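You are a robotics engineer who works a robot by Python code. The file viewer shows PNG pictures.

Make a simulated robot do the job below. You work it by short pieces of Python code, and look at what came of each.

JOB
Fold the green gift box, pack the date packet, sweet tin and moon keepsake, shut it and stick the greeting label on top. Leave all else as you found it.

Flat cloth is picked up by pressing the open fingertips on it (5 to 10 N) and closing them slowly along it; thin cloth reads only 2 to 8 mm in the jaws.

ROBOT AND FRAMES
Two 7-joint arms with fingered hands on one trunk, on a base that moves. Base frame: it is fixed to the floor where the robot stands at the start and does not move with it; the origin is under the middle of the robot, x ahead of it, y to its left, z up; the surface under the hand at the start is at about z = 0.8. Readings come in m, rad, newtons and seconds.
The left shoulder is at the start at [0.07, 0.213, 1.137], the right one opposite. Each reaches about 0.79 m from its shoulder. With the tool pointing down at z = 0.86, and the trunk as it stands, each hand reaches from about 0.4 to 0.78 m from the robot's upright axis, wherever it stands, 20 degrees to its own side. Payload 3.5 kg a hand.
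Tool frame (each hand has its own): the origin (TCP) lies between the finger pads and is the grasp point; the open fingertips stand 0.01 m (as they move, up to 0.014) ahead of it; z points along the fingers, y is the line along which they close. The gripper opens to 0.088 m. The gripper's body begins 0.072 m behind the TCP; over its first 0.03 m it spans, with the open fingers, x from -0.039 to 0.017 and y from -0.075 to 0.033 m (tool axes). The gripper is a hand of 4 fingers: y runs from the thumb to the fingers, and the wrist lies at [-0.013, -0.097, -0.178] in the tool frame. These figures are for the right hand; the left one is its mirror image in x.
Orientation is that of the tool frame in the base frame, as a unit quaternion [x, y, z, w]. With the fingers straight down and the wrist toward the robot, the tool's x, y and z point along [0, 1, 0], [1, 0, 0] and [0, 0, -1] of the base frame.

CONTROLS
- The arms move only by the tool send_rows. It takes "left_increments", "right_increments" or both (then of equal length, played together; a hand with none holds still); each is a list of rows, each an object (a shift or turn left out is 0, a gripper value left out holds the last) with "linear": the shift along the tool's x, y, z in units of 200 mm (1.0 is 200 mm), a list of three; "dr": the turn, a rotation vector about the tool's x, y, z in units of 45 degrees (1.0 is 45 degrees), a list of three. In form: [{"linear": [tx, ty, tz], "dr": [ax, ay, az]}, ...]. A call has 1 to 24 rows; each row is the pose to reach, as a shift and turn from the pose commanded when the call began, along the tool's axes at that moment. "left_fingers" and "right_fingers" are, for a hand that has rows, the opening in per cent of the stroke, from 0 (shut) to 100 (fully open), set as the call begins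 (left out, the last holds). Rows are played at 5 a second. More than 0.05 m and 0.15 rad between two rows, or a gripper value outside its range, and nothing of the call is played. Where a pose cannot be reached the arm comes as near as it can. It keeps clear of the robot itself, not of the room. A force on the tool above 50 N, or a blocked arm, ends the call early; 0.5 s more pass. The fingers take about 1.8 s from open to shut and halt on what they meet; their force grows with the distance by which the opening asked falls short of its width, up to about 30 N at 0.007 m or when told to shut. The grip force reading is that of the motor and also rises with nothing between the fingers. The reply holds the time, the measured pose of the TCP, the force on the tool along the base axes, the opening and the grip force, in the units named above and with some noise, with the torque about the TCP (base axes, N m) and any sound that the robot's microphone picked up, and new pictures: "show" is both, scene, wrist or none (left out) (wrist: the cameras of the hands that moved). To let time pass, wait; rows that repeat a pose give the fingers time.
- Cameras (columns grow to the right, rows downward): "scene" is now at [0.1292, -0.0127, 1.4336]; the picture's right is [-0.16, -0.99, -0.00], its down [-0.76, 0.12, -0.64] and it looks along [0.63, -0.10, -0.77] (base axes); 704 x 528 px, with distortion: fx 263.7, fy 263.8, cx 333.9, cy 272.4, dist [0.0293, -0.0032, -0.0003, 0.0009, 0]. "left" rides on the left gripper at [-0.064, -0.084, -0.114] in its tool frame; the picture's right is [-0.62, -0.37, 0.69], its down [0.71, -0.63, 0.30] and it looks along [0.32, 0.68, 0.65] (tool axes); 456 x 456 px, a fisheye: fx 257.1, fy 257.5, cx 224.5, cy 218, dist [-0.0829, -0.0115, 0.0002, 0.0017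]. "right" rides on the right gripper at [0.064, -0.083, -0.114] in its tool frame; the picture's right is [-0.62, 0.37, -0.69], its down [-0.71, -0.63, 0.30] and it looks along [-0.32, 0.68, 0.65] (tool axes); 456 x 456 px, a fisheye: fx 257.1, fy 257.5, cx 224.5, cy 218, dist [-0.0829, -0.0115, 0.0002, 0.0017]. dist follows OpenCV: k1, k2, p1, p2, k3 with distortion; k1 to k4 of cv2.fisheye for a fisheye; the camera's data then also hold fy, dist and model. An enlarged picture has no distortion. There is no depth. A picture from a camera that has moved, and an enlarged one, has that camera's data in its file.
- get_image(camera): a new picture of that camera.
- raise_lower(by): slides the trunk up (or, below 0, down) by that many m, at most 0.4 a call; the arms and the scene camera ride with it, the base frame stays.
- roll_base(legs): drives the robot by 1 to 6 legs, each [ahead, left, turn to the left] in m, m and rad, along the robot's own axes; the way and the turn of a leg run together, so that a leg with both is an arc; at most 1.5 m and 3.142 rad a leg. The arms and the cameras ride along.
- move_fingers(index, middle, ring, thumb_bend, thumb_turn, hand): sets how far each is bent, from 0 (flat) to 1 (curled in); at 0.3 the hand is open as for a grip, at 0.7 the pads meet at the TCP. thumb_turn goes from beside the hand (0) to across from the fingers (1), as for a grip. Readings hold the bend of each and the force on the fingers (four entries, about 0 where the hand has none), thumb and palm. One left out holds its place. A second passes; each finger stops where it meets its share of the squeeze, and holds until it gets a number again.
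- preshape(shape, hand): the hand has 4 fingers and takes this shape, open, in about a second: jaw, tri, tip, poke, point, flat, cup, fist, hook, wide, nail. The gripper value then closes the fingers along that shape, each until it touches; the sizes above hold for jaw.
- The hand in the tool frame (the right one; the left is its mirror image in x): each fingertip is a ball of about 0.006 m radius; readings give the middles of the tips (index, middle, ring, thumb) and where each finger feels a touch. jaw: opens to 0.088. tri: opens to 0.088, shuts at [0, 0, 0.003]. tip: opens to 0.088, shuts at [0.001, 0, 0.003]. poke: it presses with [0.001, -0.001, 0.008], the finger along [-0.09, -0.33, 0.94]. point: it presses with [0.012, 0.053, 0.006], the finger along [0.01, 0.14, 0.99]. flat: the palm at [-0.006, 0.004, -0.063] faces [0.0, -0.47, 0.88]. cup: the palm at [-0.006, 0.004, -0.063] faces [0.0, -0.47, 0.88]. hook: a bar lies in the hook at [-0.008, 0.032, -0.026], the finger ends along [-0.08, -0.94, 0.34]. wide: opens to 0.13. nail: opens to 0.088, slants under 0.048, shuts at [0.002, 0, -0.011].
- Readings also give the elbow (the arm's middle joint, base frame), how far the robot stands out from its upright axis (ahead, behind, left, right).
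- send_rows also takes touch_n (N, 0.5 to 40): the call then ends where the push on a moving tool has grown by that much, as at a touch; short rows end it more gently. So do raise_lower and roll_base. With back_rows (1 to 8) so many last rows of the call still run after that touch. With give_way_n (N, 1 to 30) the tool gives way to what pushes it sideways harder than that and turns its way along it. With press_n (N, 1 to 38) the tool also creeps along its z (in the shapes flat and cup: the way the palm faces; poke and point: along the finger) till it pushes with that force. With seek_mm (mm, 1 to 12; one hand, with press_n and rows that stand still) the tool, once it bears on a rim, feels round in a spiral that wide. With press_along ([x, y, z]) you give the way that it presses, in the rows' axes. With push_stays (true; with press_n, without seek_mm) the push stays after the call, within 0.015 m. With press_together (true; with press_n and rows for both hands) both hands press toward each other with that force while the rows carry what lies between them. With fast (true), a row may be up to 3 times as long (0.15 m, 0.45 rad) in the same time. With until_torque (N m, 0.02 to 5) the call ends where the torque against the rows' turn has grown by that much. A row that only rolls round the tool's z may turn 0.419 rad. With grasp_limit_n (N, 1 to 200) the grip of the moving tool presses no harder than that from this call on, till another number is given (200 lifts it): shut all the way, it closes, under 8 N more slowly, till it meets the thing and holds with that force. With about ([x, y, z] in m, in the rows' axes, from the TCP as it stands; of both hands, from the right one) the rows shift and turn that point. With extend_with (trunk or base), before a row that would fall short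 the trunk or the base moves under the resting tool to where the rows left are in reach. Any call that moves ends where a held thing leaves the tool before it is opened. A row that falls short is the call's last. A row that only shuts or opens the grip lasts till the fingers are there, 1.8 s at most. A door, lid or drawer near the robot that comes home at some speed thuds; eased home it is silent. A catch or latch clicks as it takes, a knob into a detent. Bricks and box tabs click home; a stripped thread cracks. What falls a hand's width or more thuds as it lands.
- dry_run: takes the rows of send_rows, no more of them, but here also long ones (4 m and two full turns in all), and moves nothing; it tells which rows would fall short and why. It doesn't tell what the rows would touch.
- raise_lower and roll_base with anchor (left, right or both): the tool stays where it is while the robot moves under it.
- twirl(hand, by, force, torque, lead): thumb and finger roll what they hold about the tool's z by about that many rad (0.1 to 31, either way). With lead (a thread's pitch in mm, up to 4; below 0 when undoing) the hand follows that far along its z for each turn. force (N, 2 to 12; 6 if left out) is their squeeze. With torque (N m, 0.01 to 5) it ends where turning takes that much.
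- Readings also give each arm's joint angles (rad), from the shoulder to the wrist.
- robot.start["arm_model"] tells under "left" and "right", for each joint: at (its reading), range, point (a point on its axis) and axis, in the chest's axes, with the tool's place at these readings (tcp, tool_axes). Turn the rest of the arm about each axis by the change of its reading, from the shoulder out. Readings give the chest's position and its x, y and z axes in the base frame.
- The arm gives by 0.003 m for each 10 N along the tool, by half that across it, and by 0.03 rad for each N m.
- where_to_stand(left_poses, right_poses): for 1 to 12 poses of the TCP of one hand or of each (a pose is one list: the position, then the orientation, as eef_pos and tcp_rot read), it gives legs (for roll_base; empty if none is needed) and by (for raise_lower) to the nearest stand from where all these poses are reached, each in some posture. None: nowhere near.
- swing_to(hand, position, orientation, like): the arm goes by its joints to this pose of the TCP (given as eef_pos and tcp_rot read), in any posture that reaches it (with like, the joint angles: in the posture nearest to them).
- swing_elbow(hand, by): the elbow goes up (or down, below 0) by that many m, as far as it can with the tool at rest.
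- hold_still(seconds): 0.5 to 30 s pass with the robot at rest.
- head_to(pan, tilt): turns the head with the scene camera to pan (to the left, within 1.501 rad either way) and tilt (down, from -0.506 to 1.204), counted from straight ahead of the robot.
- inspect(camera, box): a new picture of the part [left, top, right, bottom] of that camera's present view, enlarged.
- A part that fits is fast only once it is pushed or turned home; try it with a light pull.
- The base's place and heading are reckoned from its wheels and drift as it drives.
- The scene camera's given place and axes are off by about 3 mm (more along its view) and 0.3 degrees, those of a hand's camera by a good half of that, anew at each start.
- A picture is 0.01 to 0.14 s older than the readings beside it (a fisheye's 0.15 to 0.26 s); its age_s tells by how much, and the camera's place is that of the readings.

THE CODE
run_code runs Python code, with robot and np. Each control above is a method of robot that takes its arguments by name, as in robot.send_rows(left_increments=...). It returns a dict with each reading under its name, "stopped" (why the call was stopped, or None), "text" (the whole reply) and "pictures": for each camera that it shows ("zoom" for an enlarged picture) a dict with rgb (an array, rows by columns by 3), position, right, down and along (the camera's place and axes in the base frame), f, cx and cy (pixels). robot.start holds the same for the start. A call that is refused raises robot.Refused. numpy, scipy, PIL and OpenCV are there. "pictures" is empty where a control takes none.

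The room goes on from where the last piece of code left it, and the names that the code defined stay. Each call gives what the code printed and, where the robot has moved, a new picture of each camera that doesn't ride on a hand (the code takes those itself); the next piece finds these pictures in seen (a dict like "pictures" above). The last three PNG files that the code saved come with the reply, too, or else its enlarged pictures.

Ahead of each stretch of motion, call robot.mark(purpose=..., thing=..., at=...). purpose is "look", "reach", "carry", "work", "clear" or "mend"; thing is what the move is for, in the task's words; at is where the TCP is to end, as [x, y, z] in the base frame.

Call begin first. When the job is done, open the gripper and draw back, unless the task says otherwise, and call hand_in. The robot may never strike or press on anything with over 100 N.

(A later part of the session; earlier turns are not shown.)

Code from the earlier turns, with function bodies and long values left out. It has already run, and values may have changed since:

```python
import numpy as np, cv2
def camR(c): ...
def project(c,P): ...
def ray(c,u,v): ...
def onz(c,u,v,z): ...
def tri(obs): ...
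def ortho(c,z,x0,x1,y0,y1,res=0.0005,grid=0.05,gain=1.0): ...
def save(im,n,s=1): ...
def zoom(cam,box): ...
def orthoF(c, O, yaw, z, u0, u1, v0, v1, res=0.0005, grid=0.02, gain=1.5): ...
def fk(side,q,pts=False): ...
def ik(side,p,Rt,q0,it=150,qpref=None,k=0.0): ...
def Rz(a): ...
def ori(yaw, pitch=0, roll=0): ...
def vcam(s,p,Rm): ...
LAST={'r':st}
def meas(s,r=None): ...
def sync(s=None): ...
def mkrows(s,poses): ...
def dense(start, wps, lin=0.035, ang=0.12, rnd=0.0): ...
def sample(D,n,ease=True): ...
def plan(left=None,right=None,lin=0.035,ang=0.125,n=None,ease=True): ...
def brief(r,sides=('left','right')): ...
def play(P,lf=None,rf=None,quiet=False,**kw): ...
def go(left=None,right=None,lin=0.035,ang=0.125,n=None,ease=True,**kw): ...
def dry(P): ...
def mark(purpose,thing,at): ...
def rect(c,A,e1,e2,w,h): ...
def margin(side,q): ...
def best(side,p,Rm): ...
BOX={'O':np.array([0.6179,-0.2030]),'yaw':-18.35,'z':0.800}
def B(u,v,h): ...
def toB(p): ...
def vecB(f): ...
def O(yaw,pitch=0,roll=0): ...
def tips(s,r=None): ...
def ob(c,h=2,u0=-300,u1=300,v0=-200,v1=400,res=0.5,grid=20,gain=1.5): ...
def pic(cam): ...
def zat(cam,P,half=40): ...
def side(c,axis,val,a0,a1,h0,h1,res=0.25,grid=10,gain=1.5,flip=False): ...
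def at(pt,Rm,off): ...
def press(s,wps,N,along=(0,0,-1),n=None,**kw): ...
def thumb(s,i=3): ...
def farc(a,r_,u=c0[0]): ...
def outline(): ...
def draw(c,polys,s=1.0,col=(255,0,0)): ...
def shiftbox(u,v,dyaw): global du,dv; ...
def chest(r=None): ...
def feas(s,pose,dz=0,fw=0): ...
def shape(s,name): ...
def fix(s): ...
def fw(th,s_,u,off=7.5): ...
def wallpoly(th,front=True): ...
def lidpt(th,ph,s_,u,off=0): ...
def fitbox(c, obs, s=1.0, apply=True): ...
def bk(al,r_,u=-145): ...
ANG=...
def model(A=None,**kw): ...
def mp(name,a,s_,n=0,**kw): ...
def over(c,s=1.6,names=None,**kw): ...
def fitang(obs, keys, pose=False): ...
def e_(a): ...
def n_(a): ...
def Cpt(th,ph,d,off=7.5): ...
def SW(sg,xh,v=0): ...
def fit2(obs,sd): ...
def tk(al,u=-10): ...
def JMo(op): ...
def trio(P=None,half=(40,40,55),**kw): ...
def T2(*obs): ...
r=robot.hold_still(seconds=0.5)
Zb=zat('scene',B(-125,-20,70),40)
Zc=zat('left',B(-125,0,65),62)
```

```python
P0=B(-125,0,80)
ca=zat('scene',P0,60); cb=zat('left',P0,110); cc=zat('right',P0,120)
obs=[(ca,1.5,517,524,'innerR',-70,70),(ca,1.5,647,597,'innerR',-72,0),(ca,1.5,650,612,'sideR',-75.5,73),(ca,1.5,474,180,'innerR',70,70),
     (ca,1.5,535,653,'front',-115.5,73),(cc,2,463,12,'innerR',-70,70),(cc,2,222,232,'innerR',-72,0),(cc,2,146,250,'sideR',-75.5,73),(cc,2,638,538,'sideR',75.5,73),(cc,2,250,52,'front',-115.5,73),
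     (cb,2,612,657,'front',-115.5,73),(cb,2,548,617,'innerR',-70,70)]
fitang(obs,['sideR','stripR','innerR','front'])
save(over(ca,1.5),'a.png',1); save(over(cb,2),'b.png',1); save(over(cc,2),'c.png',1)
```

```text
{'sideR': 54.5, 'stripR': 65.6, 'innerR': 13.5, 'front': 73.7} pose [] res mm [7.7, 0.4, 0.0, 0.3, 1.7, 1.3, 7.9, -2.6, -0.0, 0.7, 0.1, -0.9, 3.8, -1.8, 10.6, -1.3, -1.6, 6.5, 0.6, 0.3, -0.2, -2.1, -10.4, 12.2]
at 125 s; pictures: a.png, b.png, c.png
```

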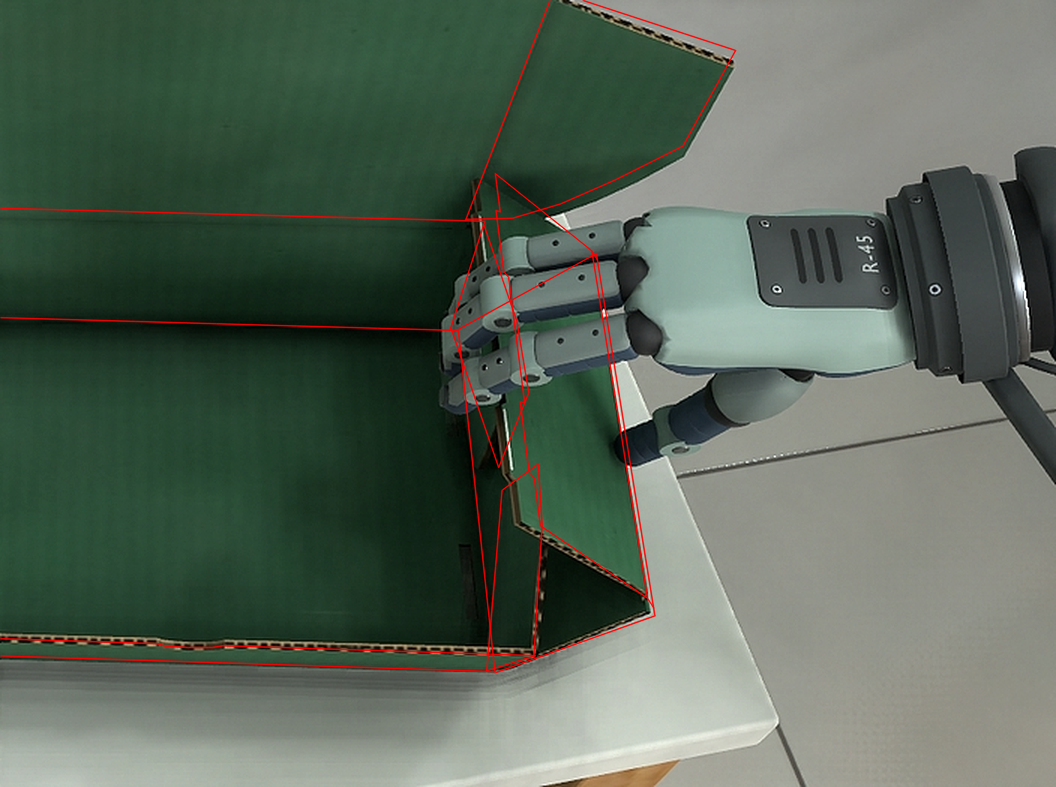

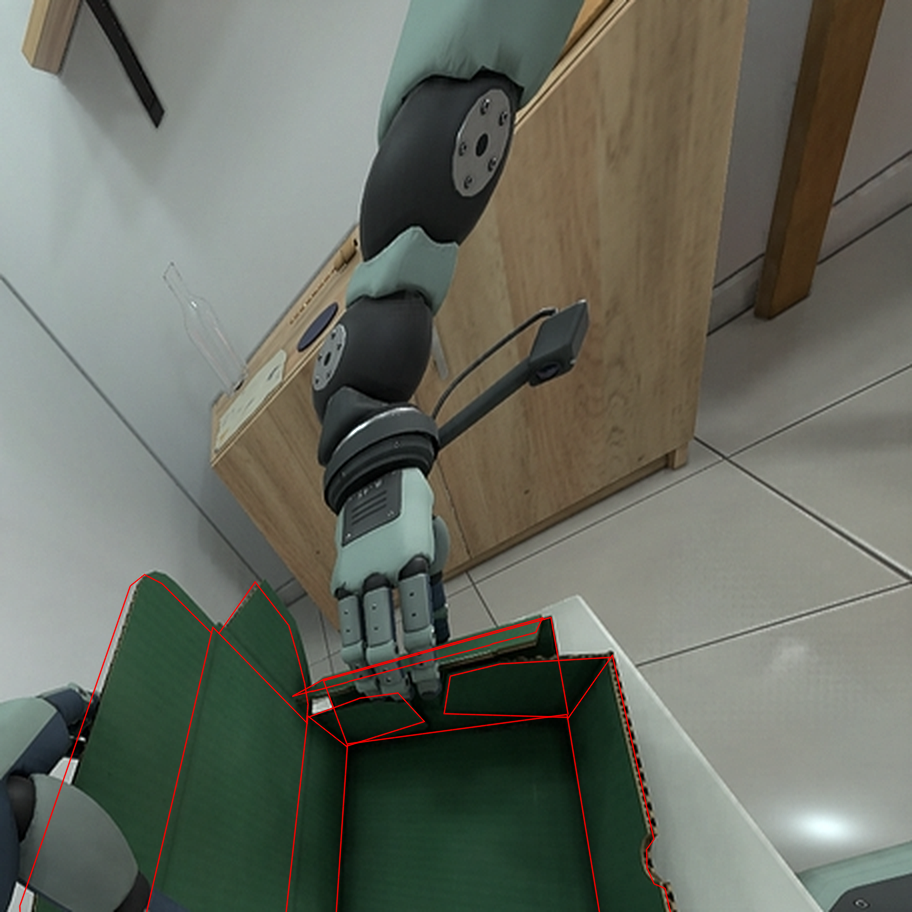

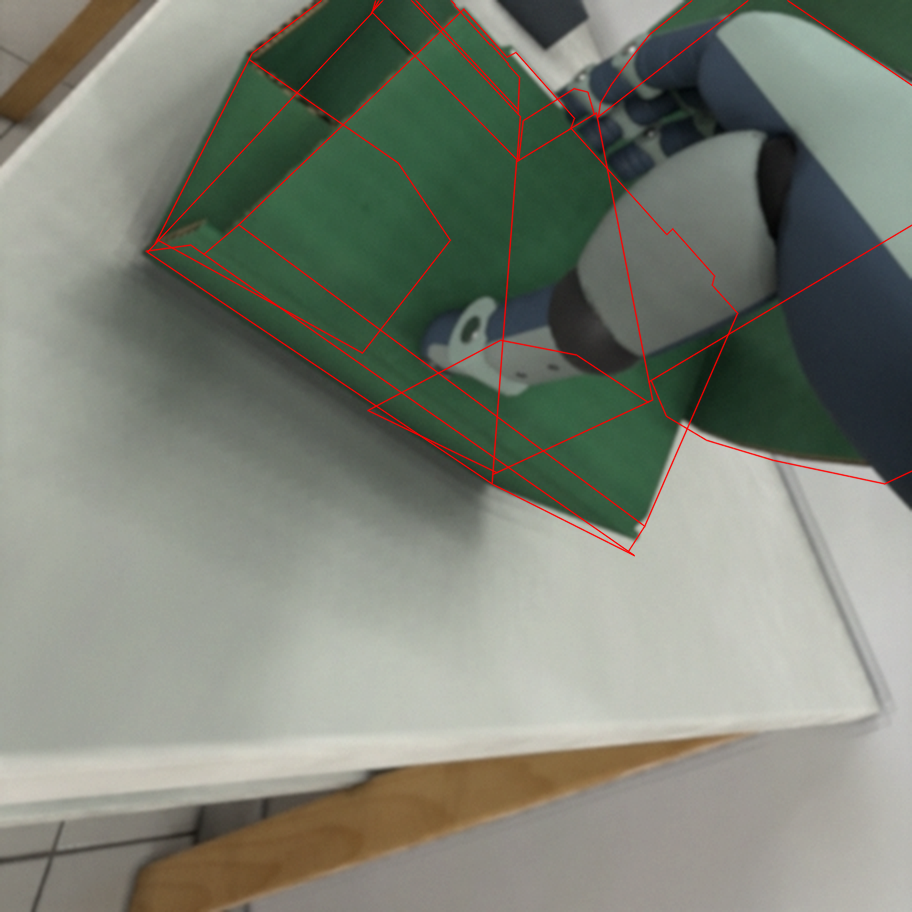

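```python
obs=[(ca,1.5,517,524,'innerR',-70,70),(ca,1.5,647,597,'innerR',-72,0),(ca,1.5,650,612,'sideR',-75.5,73),(ca,1.5,474,180,'innerR',70,70),
     (ca,1.5,535,653,'front',-115.5,73),(cc,2,463,12,'innerR',-70,70),(cc,2,146,250,'sideR',-75.5,73),(cc,2,638,538,'sideR',75.5,73),(cc,2,250,52,'front',-115.5,73),
     (cb,2,612,657,'front',-115.5,73),(cb,2,551,617,'sideR',-75.5,73)]
fitang(obs,['sideR','stripR','innerR','front'])
print(mp('innerR',0,70),mp('innerR',0,0))
c2=zat('right',mp('innerR',-72,0)*0+B(*mp('innerR',-72,0)),40); save(over(c2,2),'b.png',1)
save(over(ca,1.5),'a.png',1); save(over(cc,2),'c.png',1)
```

```text
{'sideR': 55.0, 'stripR': 68.6, 'innerR': 15.2, 'front': 73.7} pose [] res mm [1.0, 2.2, -1.0, 0.2, 1.2, 1.1, 1.4, 0.0, -0.0, 0.7, -2.6, 0.3, 11.2, -1.9, -1.3, 5.6, 0.6, 0.3, -0.2, -2.1, -0.5, 0.2]
[-103.77490384    0.          114.06973137] [-156.44394746    0.           67.96146916]
at 125 s; pictures: b.png, a.png, c.png
```

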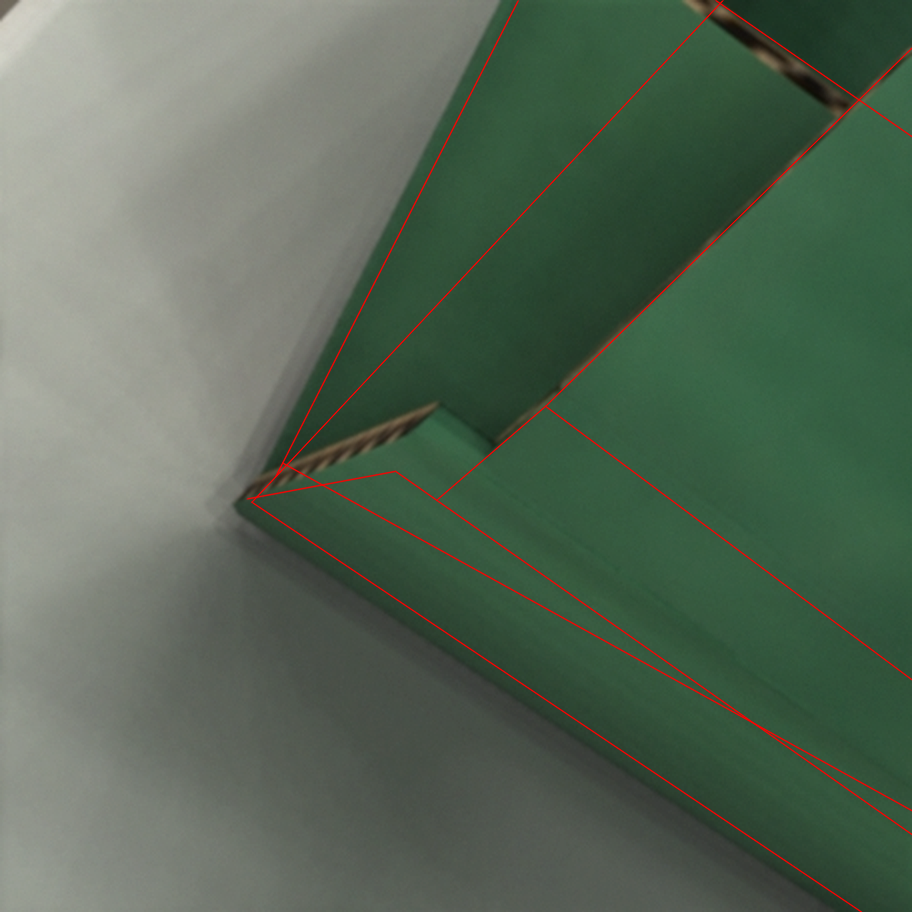

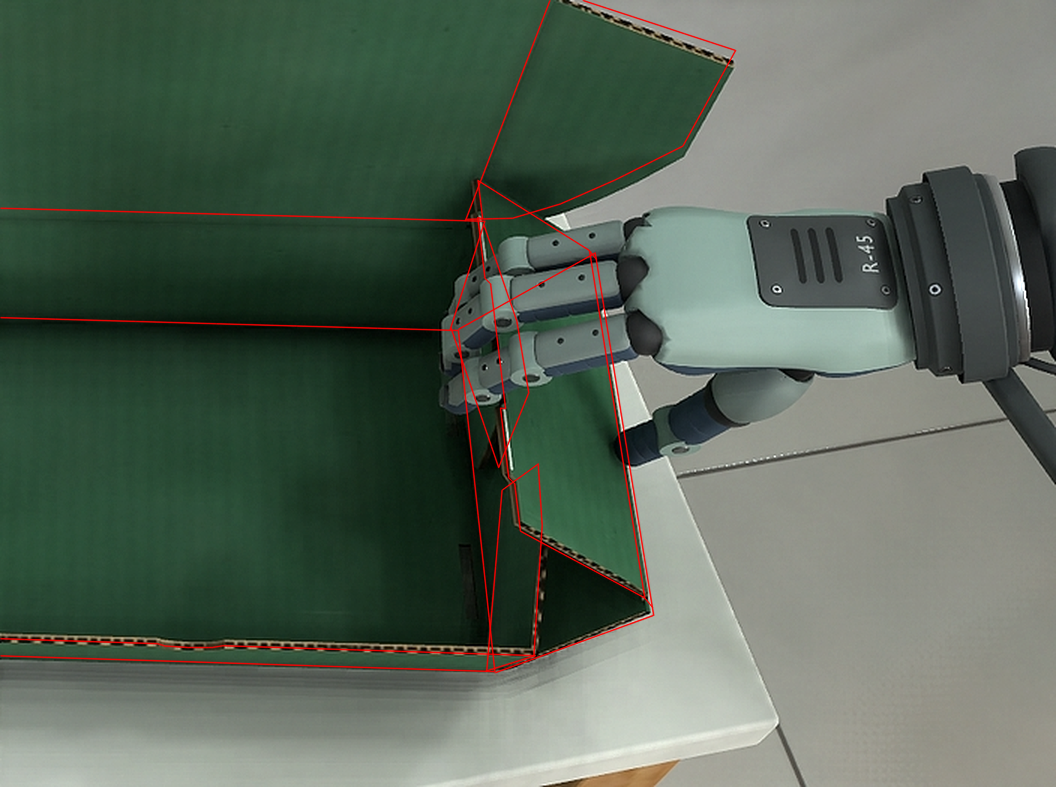

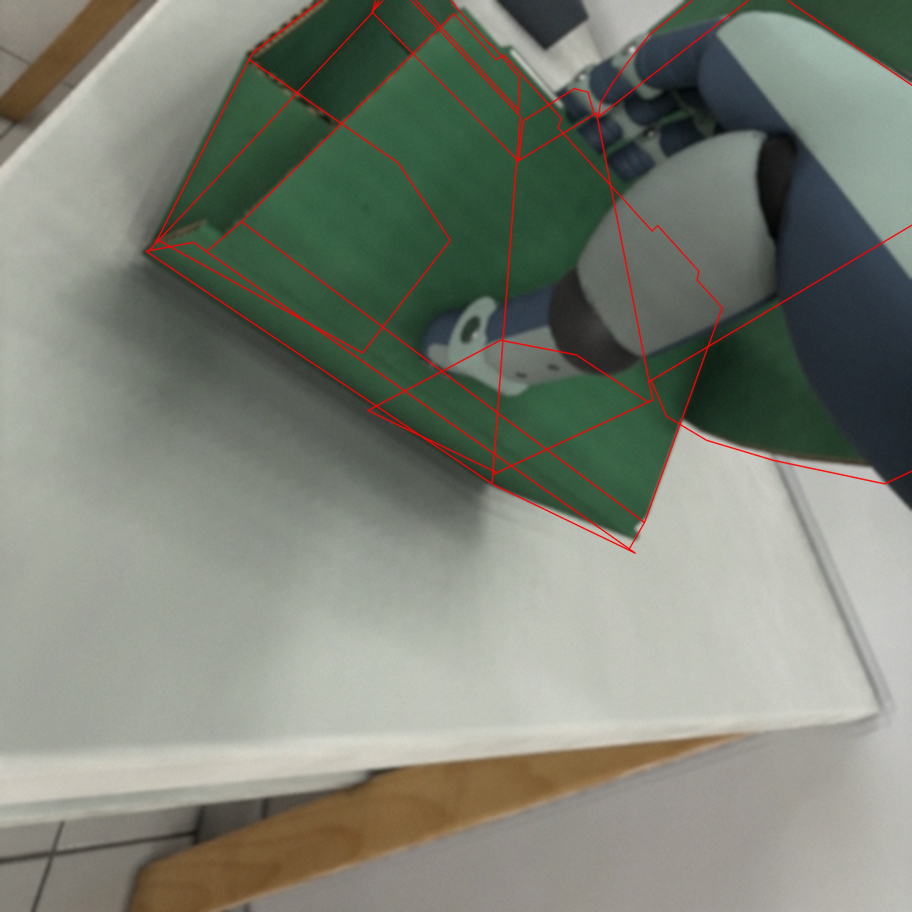

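```python
def TT(*o):
    A=np.zeros((3,3)); b=np.zeros(3); L=[]
    for c,s,px,py in o:
        d=ray(c,(px+.5)/s-.5,(py+.5)/s-.5); 
        d=d[1] if isinstance(d,tuple) else d
        d=np.array(d)/np.linalg.norm(d); M=np.eye(3)-np.outer(d,d); A+=M; b+=M@np.array(c['position']); L.append((M,np.array(c['position'])))
    P=np.linalg.solve(A,b); print(toB(P).round(1),'res',[round(1000*np.linalg.norm(M@(P-p)),1) for M,p in L]); return P
TT((ca,1.5,517,524),(cc,2,463,12))
TT((ca,1.5,650,612),(cc,2,146,250),(cb,2,551,617))
TT((ca,1.5,647,597),(cc,2,222,232))
TT((ca,1.5,535,653),(cc,2,250,52),(cb,2,612,657))
```

```text
[-102.6  -68.5  115.9] res [np.float64(0.0), np.float64(0.0)]
[-162.7  -76.4   57.6] res [np.float64(3.7), np.float64(4.3), np.float64(1.1)]
[-158.3  -72.    65.5] res [np.float64(1.2), np.float64(1.2)]
[-115.1  -95.4   71.2] res [np.float64(0.9), np.float64(0.6), np.float64(0.7)]
at 125 s; pictures: none, as the robot has not moved
```

```python
fix('right')
Rr=O(88,29); off=JMo(0.064)
W=[at(SW(-1,xh,-8),Rr,off) for xh in [(-27,129),(-12,134),(3,124),(6,109),(-8,105.5),(-24,101),(-37,94),(-44,86)]]
P=plan(right=W,lin=0.014); print(len(P['right'])); dry(P)
mark('mend','green gift box: right inner wall',W[-1][0])
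r=play(P); print(tips('right')); print(r['right_touch'])
robot.hold_still(seconds=0.5) if False else None
trio(B(-110,0,70),half=(55,110,120))
```

```text
10
every row is in reach
right fingertips at the last pose, as now bent (base frame): [[0.496, -0.295, 0.885], [0.509, -0.3, 0.885], [0.521, -0.307, 0.888], [0.475, -0.359, 0.848]]
t 127.9 stopped: None
  right p [ 0.4873 -0.3291  0.8692] err mm [ 0.6  0.1 -1.3] deg 0.3 F [0.0, -0.4, 0.2] open 0.0648 ff [0.9, 0.1, 0.0, 0.1, 0.6, 0.0] q [1.9, 1.08, 0.6, 1.89, -0.09, -0.67, -2.02]
  * right_touch [[0.0085, 0.0312, -0.0348], None, None, [-0.0005, -0.0342, 0.0052]]
  * right joints allow a turn about the tool's z of [1.745, -1.92]
[[ -74.7  -21.8   84.9]
 [ -75.4   -8.2   84.5]
 [ -76.3    7.4   88.5]
 [-142.7  -18.7   47. ]]
[[0.0085, 0.0312, -0.0348], None, None, [-0.0005, -0.0342, 0.0052]]
at 128 s; pictures: scene, a.png, b.png, c.png
```

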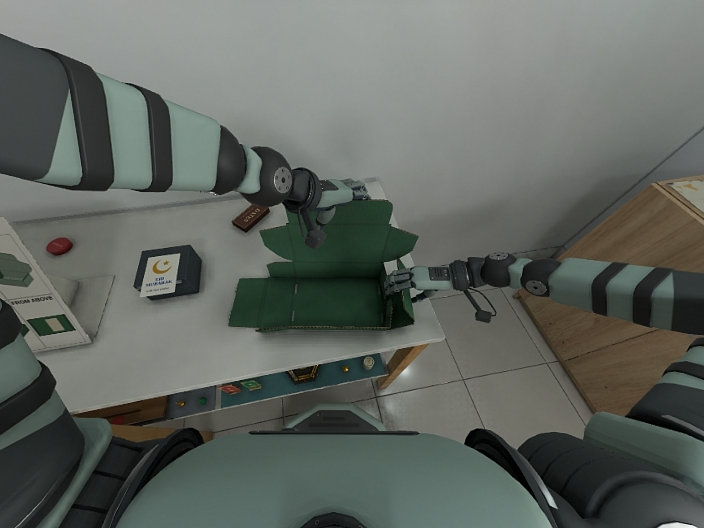

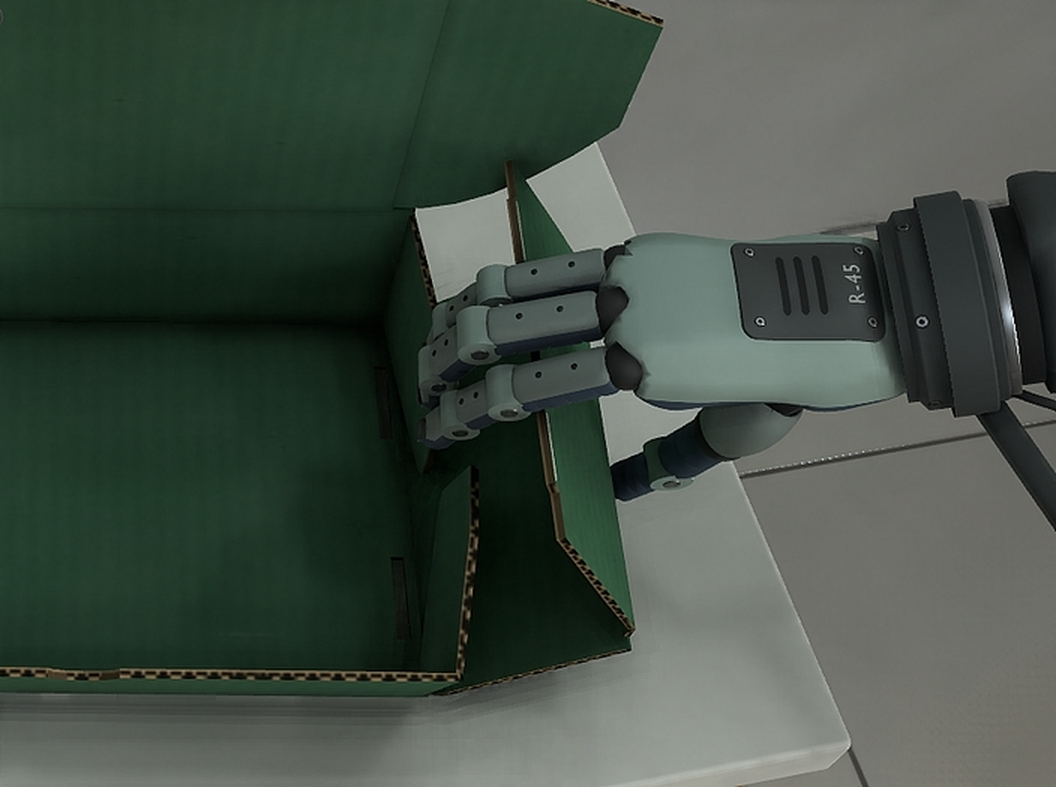

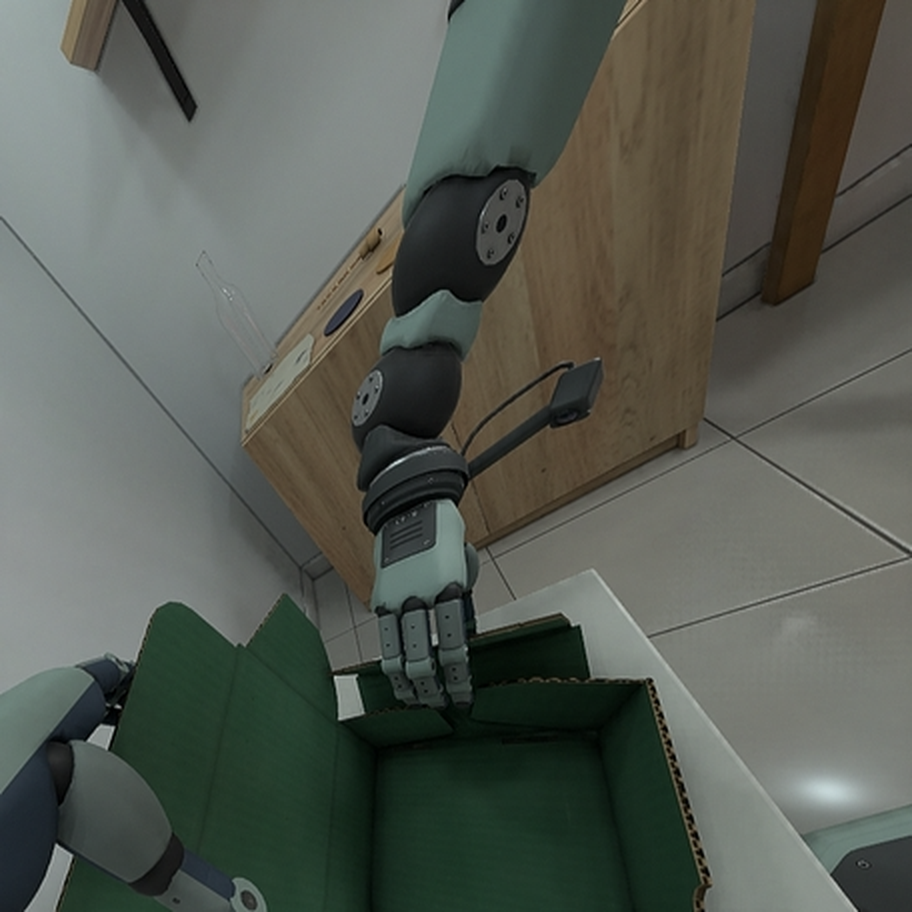

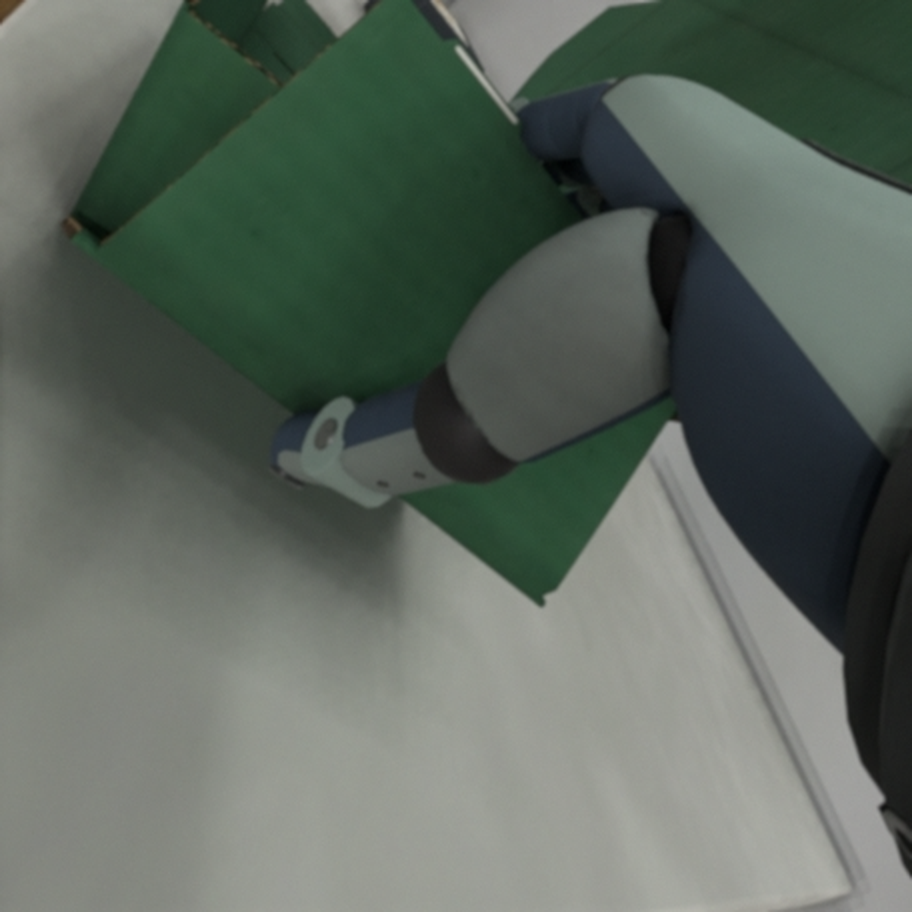

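```python
P0=B(-110,0,70)
ca=zat('scene',P0,55); cb=zat('left',P0,110); cc=zat('right',P0,120)
cl=zat('scene',B(130,0,30),60); save(over(cl,1.5),'b.png',1); save(over(ca,1.5),'a.png',1); save(cl['rgb'],'c.png',1.5)
print(LAST['r']['text'][:700])
```

```text
t: 127.9
left_eef_pos: [0.5882, -0.2088, 1.046]
left_tcp_rot: [0.976, 0.205, 0.014, 0.069]
left_force: [0.4, 0.6, 0.4]
left_ft_torque: [-0.05, 0.01, 0.02]
left_opening: 0.13
left_gripper_force: 0.1
left_shape: wide
left_bend: [0.13, 0.15, 0.12, 0.0, 1.0]
left_finger forces: [0.3, 0.0, 0.1, 0.0, 0.1, 0.0]
left_fingertips: [[-0.0056, 0.0714, -0.0126], [0.009, 0.0701, -0.0109], [0.0222, 0.0704, -0.0149], [0.0003, -0.0704, -0.0131]]
left_joint angles: [2.784, -0.063, 0.311, 2.04, -0.321, -0.033, -0.408]
left_elbow: [0.3937, 0.0635, 1.4032]
right_eef_pos: [0.4873, -0.3291, 0.8692]
right_tcp_rot: [0.189, 0.95, 0.243, 0.049]
right_force: [0.0, -0.4, 0.2]
right_ft_torque: [0.0, 0.03, -0.01]
right_op
at 128 s; pictures: b.png, a.png, c.png
```

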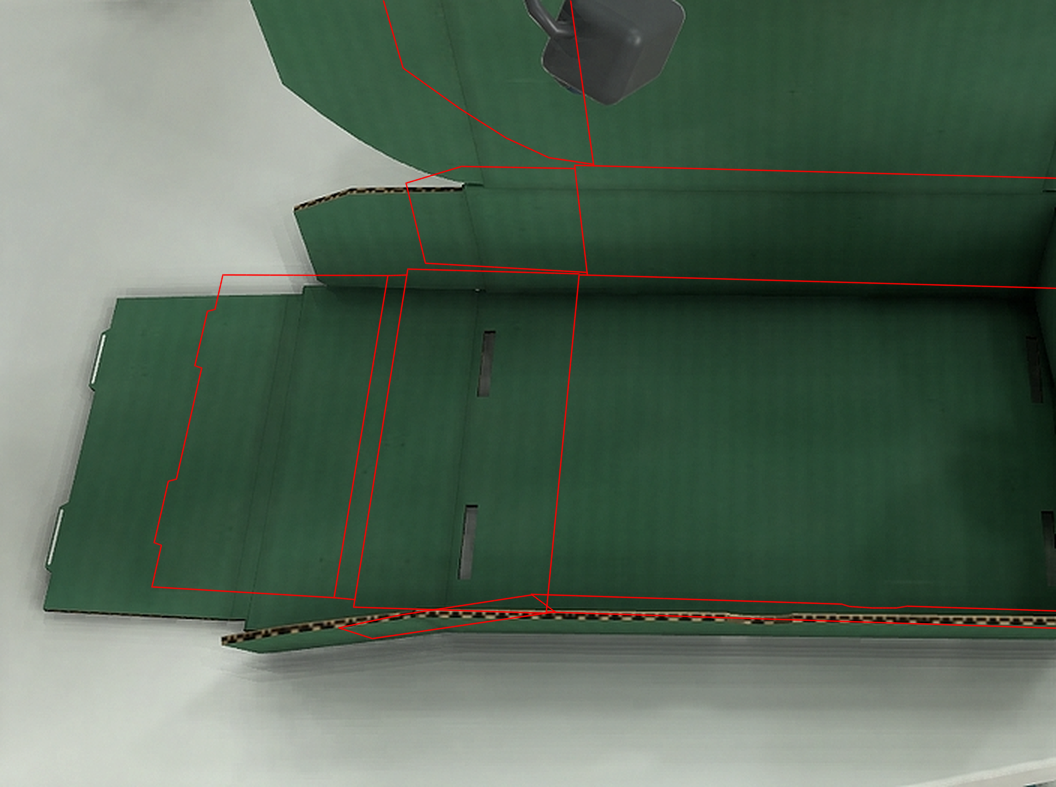

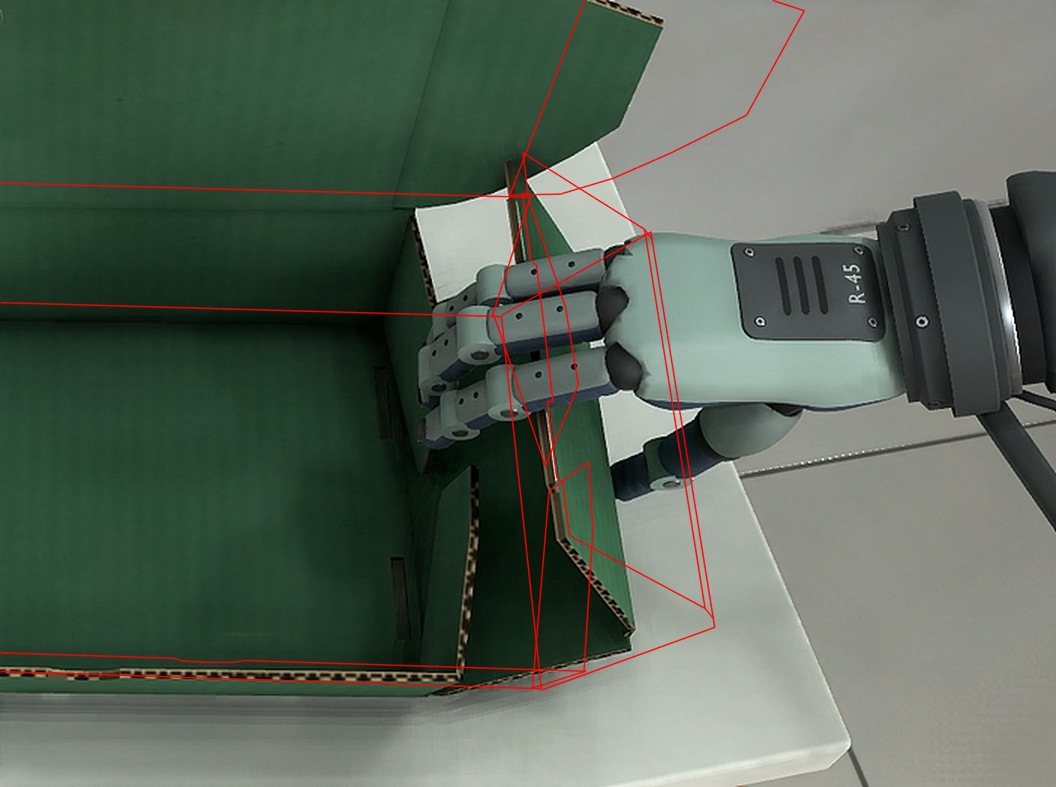

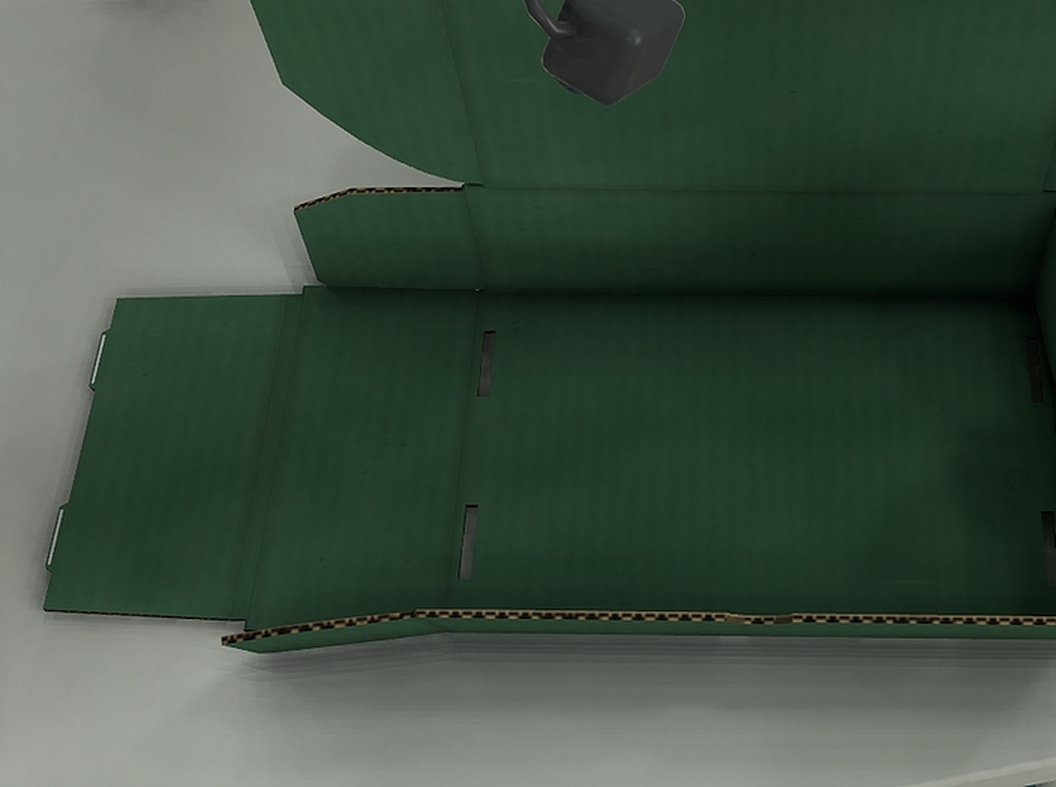

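```python
obs=[(cl,1.5,487,364,'base',112,39),(cl,1.5,467,542,'base',112,-39),(ca,1.5,384,402,'base',-112,39),(ca,1.5,401,598,'base',-112,-39),
     (cl,1.5,118,298,'innerL',70,70),(cl,1.5,44,609,'innerL',-70,70),
     (ca,1.5,561,539,'innerR',-70,70),(ca,1.5,633,632,'innerR',-72,0),(ca,1.5,630,649,'sideR',-75.5,73),(ca,1.5,509,161,'innerR',70,70),
     (ca,1.5,461,677,'front',-115.5,73),(ca,1.5,415,210,'back',-115.5,73),(cl,1.5,464,186,'back',115.5,73),(ca,1.5,474,469,'eFR',56,69),(cb,2,581,627,'sideR',-75.5,73),(cb,2,650,680,'front',-115.5,73),(cc,2,72,228,'sideR',-75.5,73),(cc,2,543,604,'sideR',75.5,73)]
ANG['stripR']=40;ANG['innerR']=30
fitang(obs,['sideR','stripR','innerR','front','back','eFR'],pose=True)
print(BOX); print(mp('innerR',0,70),mp('innerR',0,0)); print(tips('right'),tips('left'))
save(over(ca,1.5),'a.png',1); save(over(cb,2),'b.png',1); save(over(cc,2),'c.png',1)
```

```text
{'sideR': 38.7, 'stripR': 57.2, 'innerR': 24.6, 'front': 74.3, 'back': 88.0, 'eFR': 81.2} pose [39.86 -6.79  1.04] res mm [0.4, 0.3, 0.9, -0.1, -0.1, 1.2, -0.2, 0.5, 0.9, -1.2, -0.2, 1.4, 0.4, 2.1, -0.3, 0.1, 0.0, 1.0, -0.1, -0.4, 0.1, 0.6, -0.1, 0.1, 0.5, -0.1, -0.1, 0.4, -0.2, 0.5, -0.2, 1.2, 2.2, 1.9, 0.6, -0.2]
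{'O': array([ 0.5494311 , -0.19291802]), 'yaw': np.float64(-19.317858787602397), 'z': 0.8}
{'O': array([ 0.5494311 , -0.19291802]), 'yaw': np.float64(-19.317858787602397), 'z': 0.8}
[-139.62139403    0.          115.41437768] [-175.14907944    0.           55.10033645]
[[-114.2  -17.1   84.9]
 [-115.2   -3.5   84.5]
 [-116.4   12.1   88.5]
 [-182.3  -15.2   47. ]] [[-56.3  84.8 268.5]
 [-45.6  94.8 266.6]
 [-36.4 104.2 270.6]
 [ 50.3  -6.8 249.1]]
at 128 s; pictures: a.png, b.png, c.png
```

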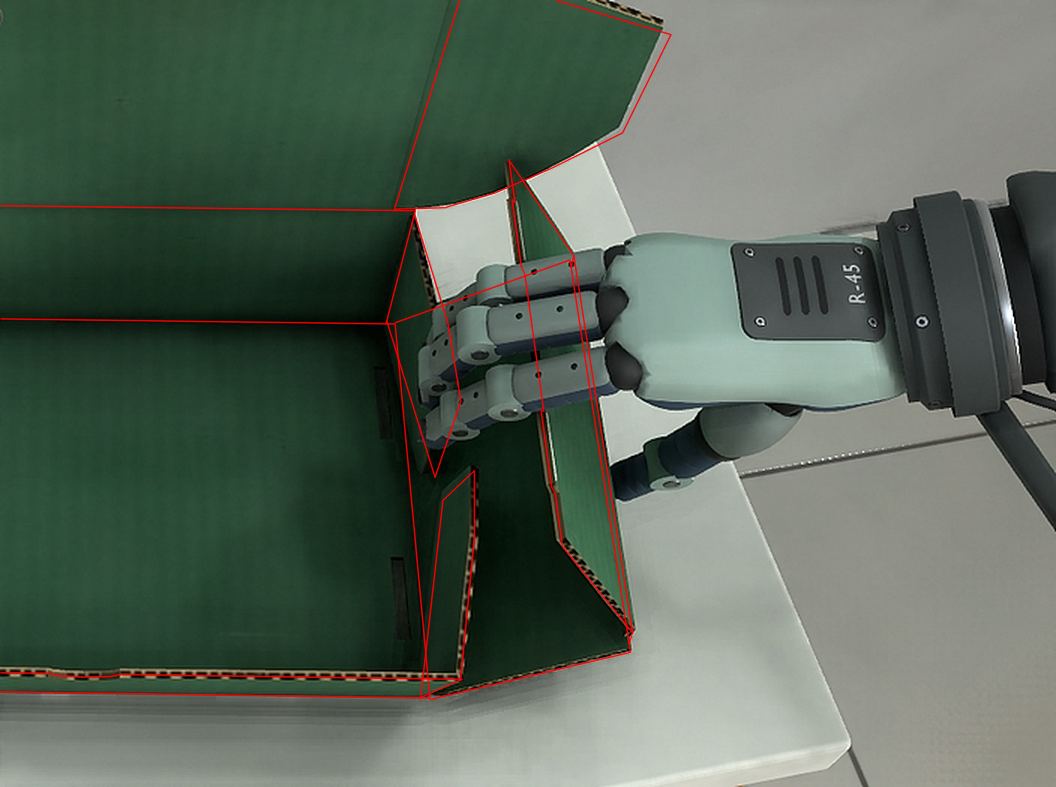

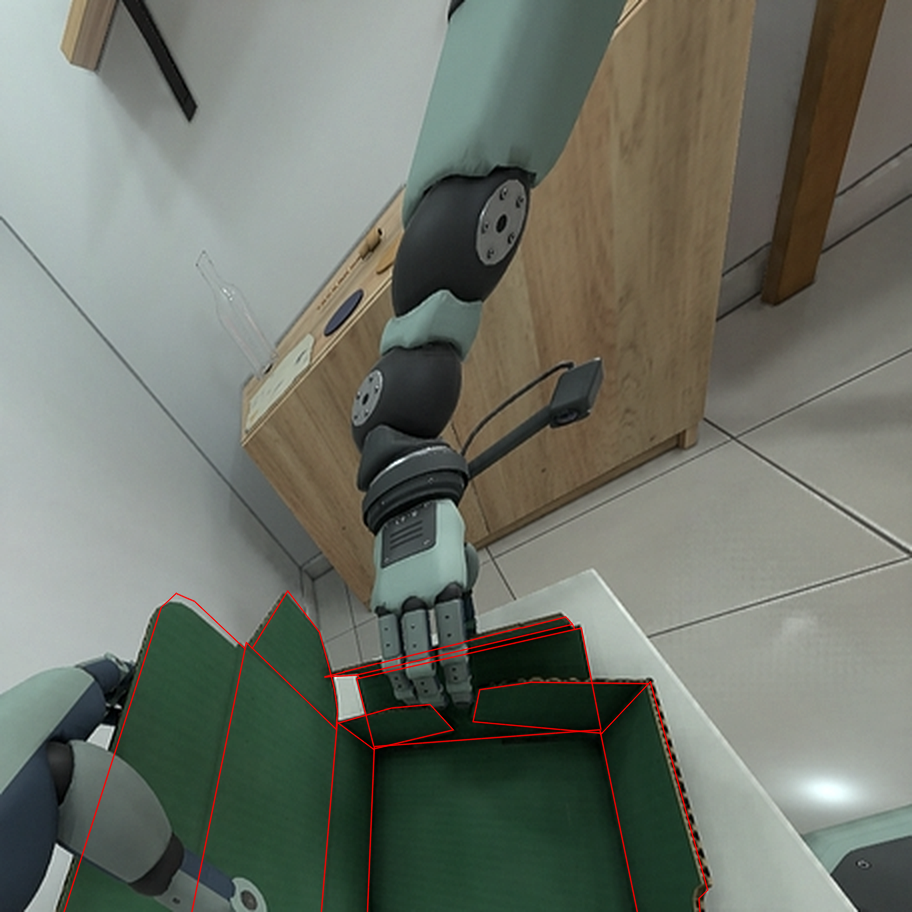

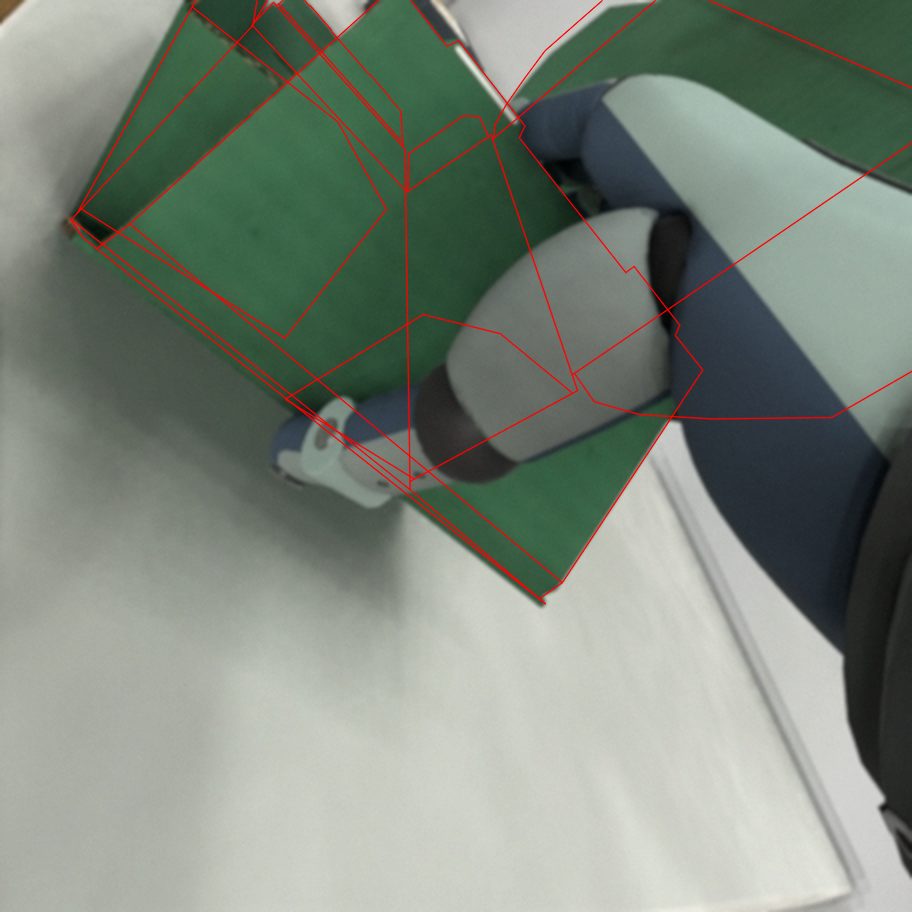

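```python
Rr=O(88,29); off=JMo(0.064)
W=[at(SW(-1,xh,-6),Rr,off) for xh in [(-6,115),(-2,140),(14,148),(42,136)]]
P=plan(right=W,lin=0.024); print(len(P['right'])); dry(P)
mark('mend','green gift box: right inner wall',W[-1][0])
r=play(P); print(tips('right')); print(r['right_touch'])
P0=B(-130,0,80)
ca=zat('scene',P0,55); cb=zat('left',P0,110); cc=zat('right',P0,120)
save(over(ca,1.5),'a.png',1); save(cb['rgb'],'b.png',2); save(cc['rgb'],'c.png',2)
```

```text
6
every row is in reach
right fingertips at the last pose, as now bent (base frame): [[0.478, -0.338, 0.935], [0.491, -0.343, 0.935], [0.503, -0.348, 0.938], [0.457, -0.403, 0.897]]
t 129.6 stopped: None
  right p [ 0.4681 -0.3711  0.9194] err mm [-1.3  1.2 -1.1] deg 0.1 F [0.0, 0.2, -0.5] open 0.0634 ff [0.1, 0.0, 0.0, 0.1, 0.1, 0.1] q [2.16, 1.21, 0.52, 1.89, 0.08, -0.85, -2.03]
  * right joints allow a turn about the tool's z of [5.585, -1.92]
[[-160.3  -22.   135.2]
 [-161.    -8.4  134.8]
 [-161.9    7.2  138.7]
 [-227.2  -19.3   99.1]]
Traceback (most recent call last):
  File "code74", line 5, in <module>
    r=play(P); print(tips('right')); print(r['right_touch'])
                                           ~^^^^^^^^^^^^^^^
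KeyError: 'right_touch'
at 130 s; pictures: scene
```

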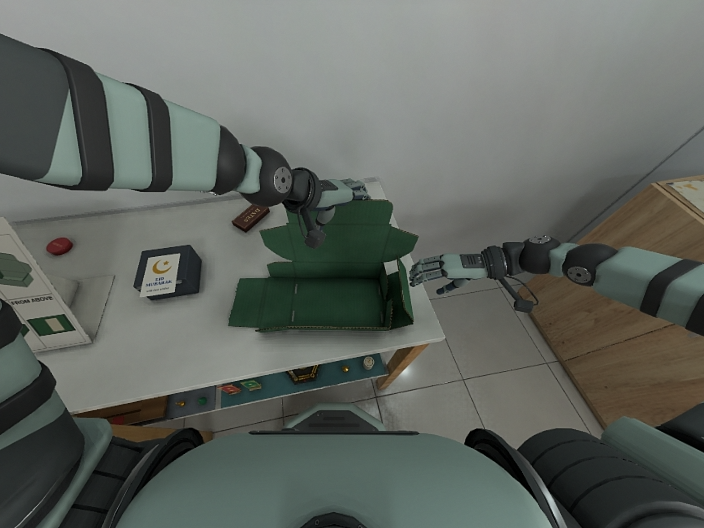

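```python
P0=B(-130,0,80)
ca=zat('scene',P0,55); cb=zat('left',P0,110); cc=zat('right',P0,120)
save(over(ca,1.5),'a.png',1); save(over(cb,2),'b.png',1); save(over(cc,2),'c.png',1)
```

```text
at 130 s; pictures: a.png, b.png, c.png
```

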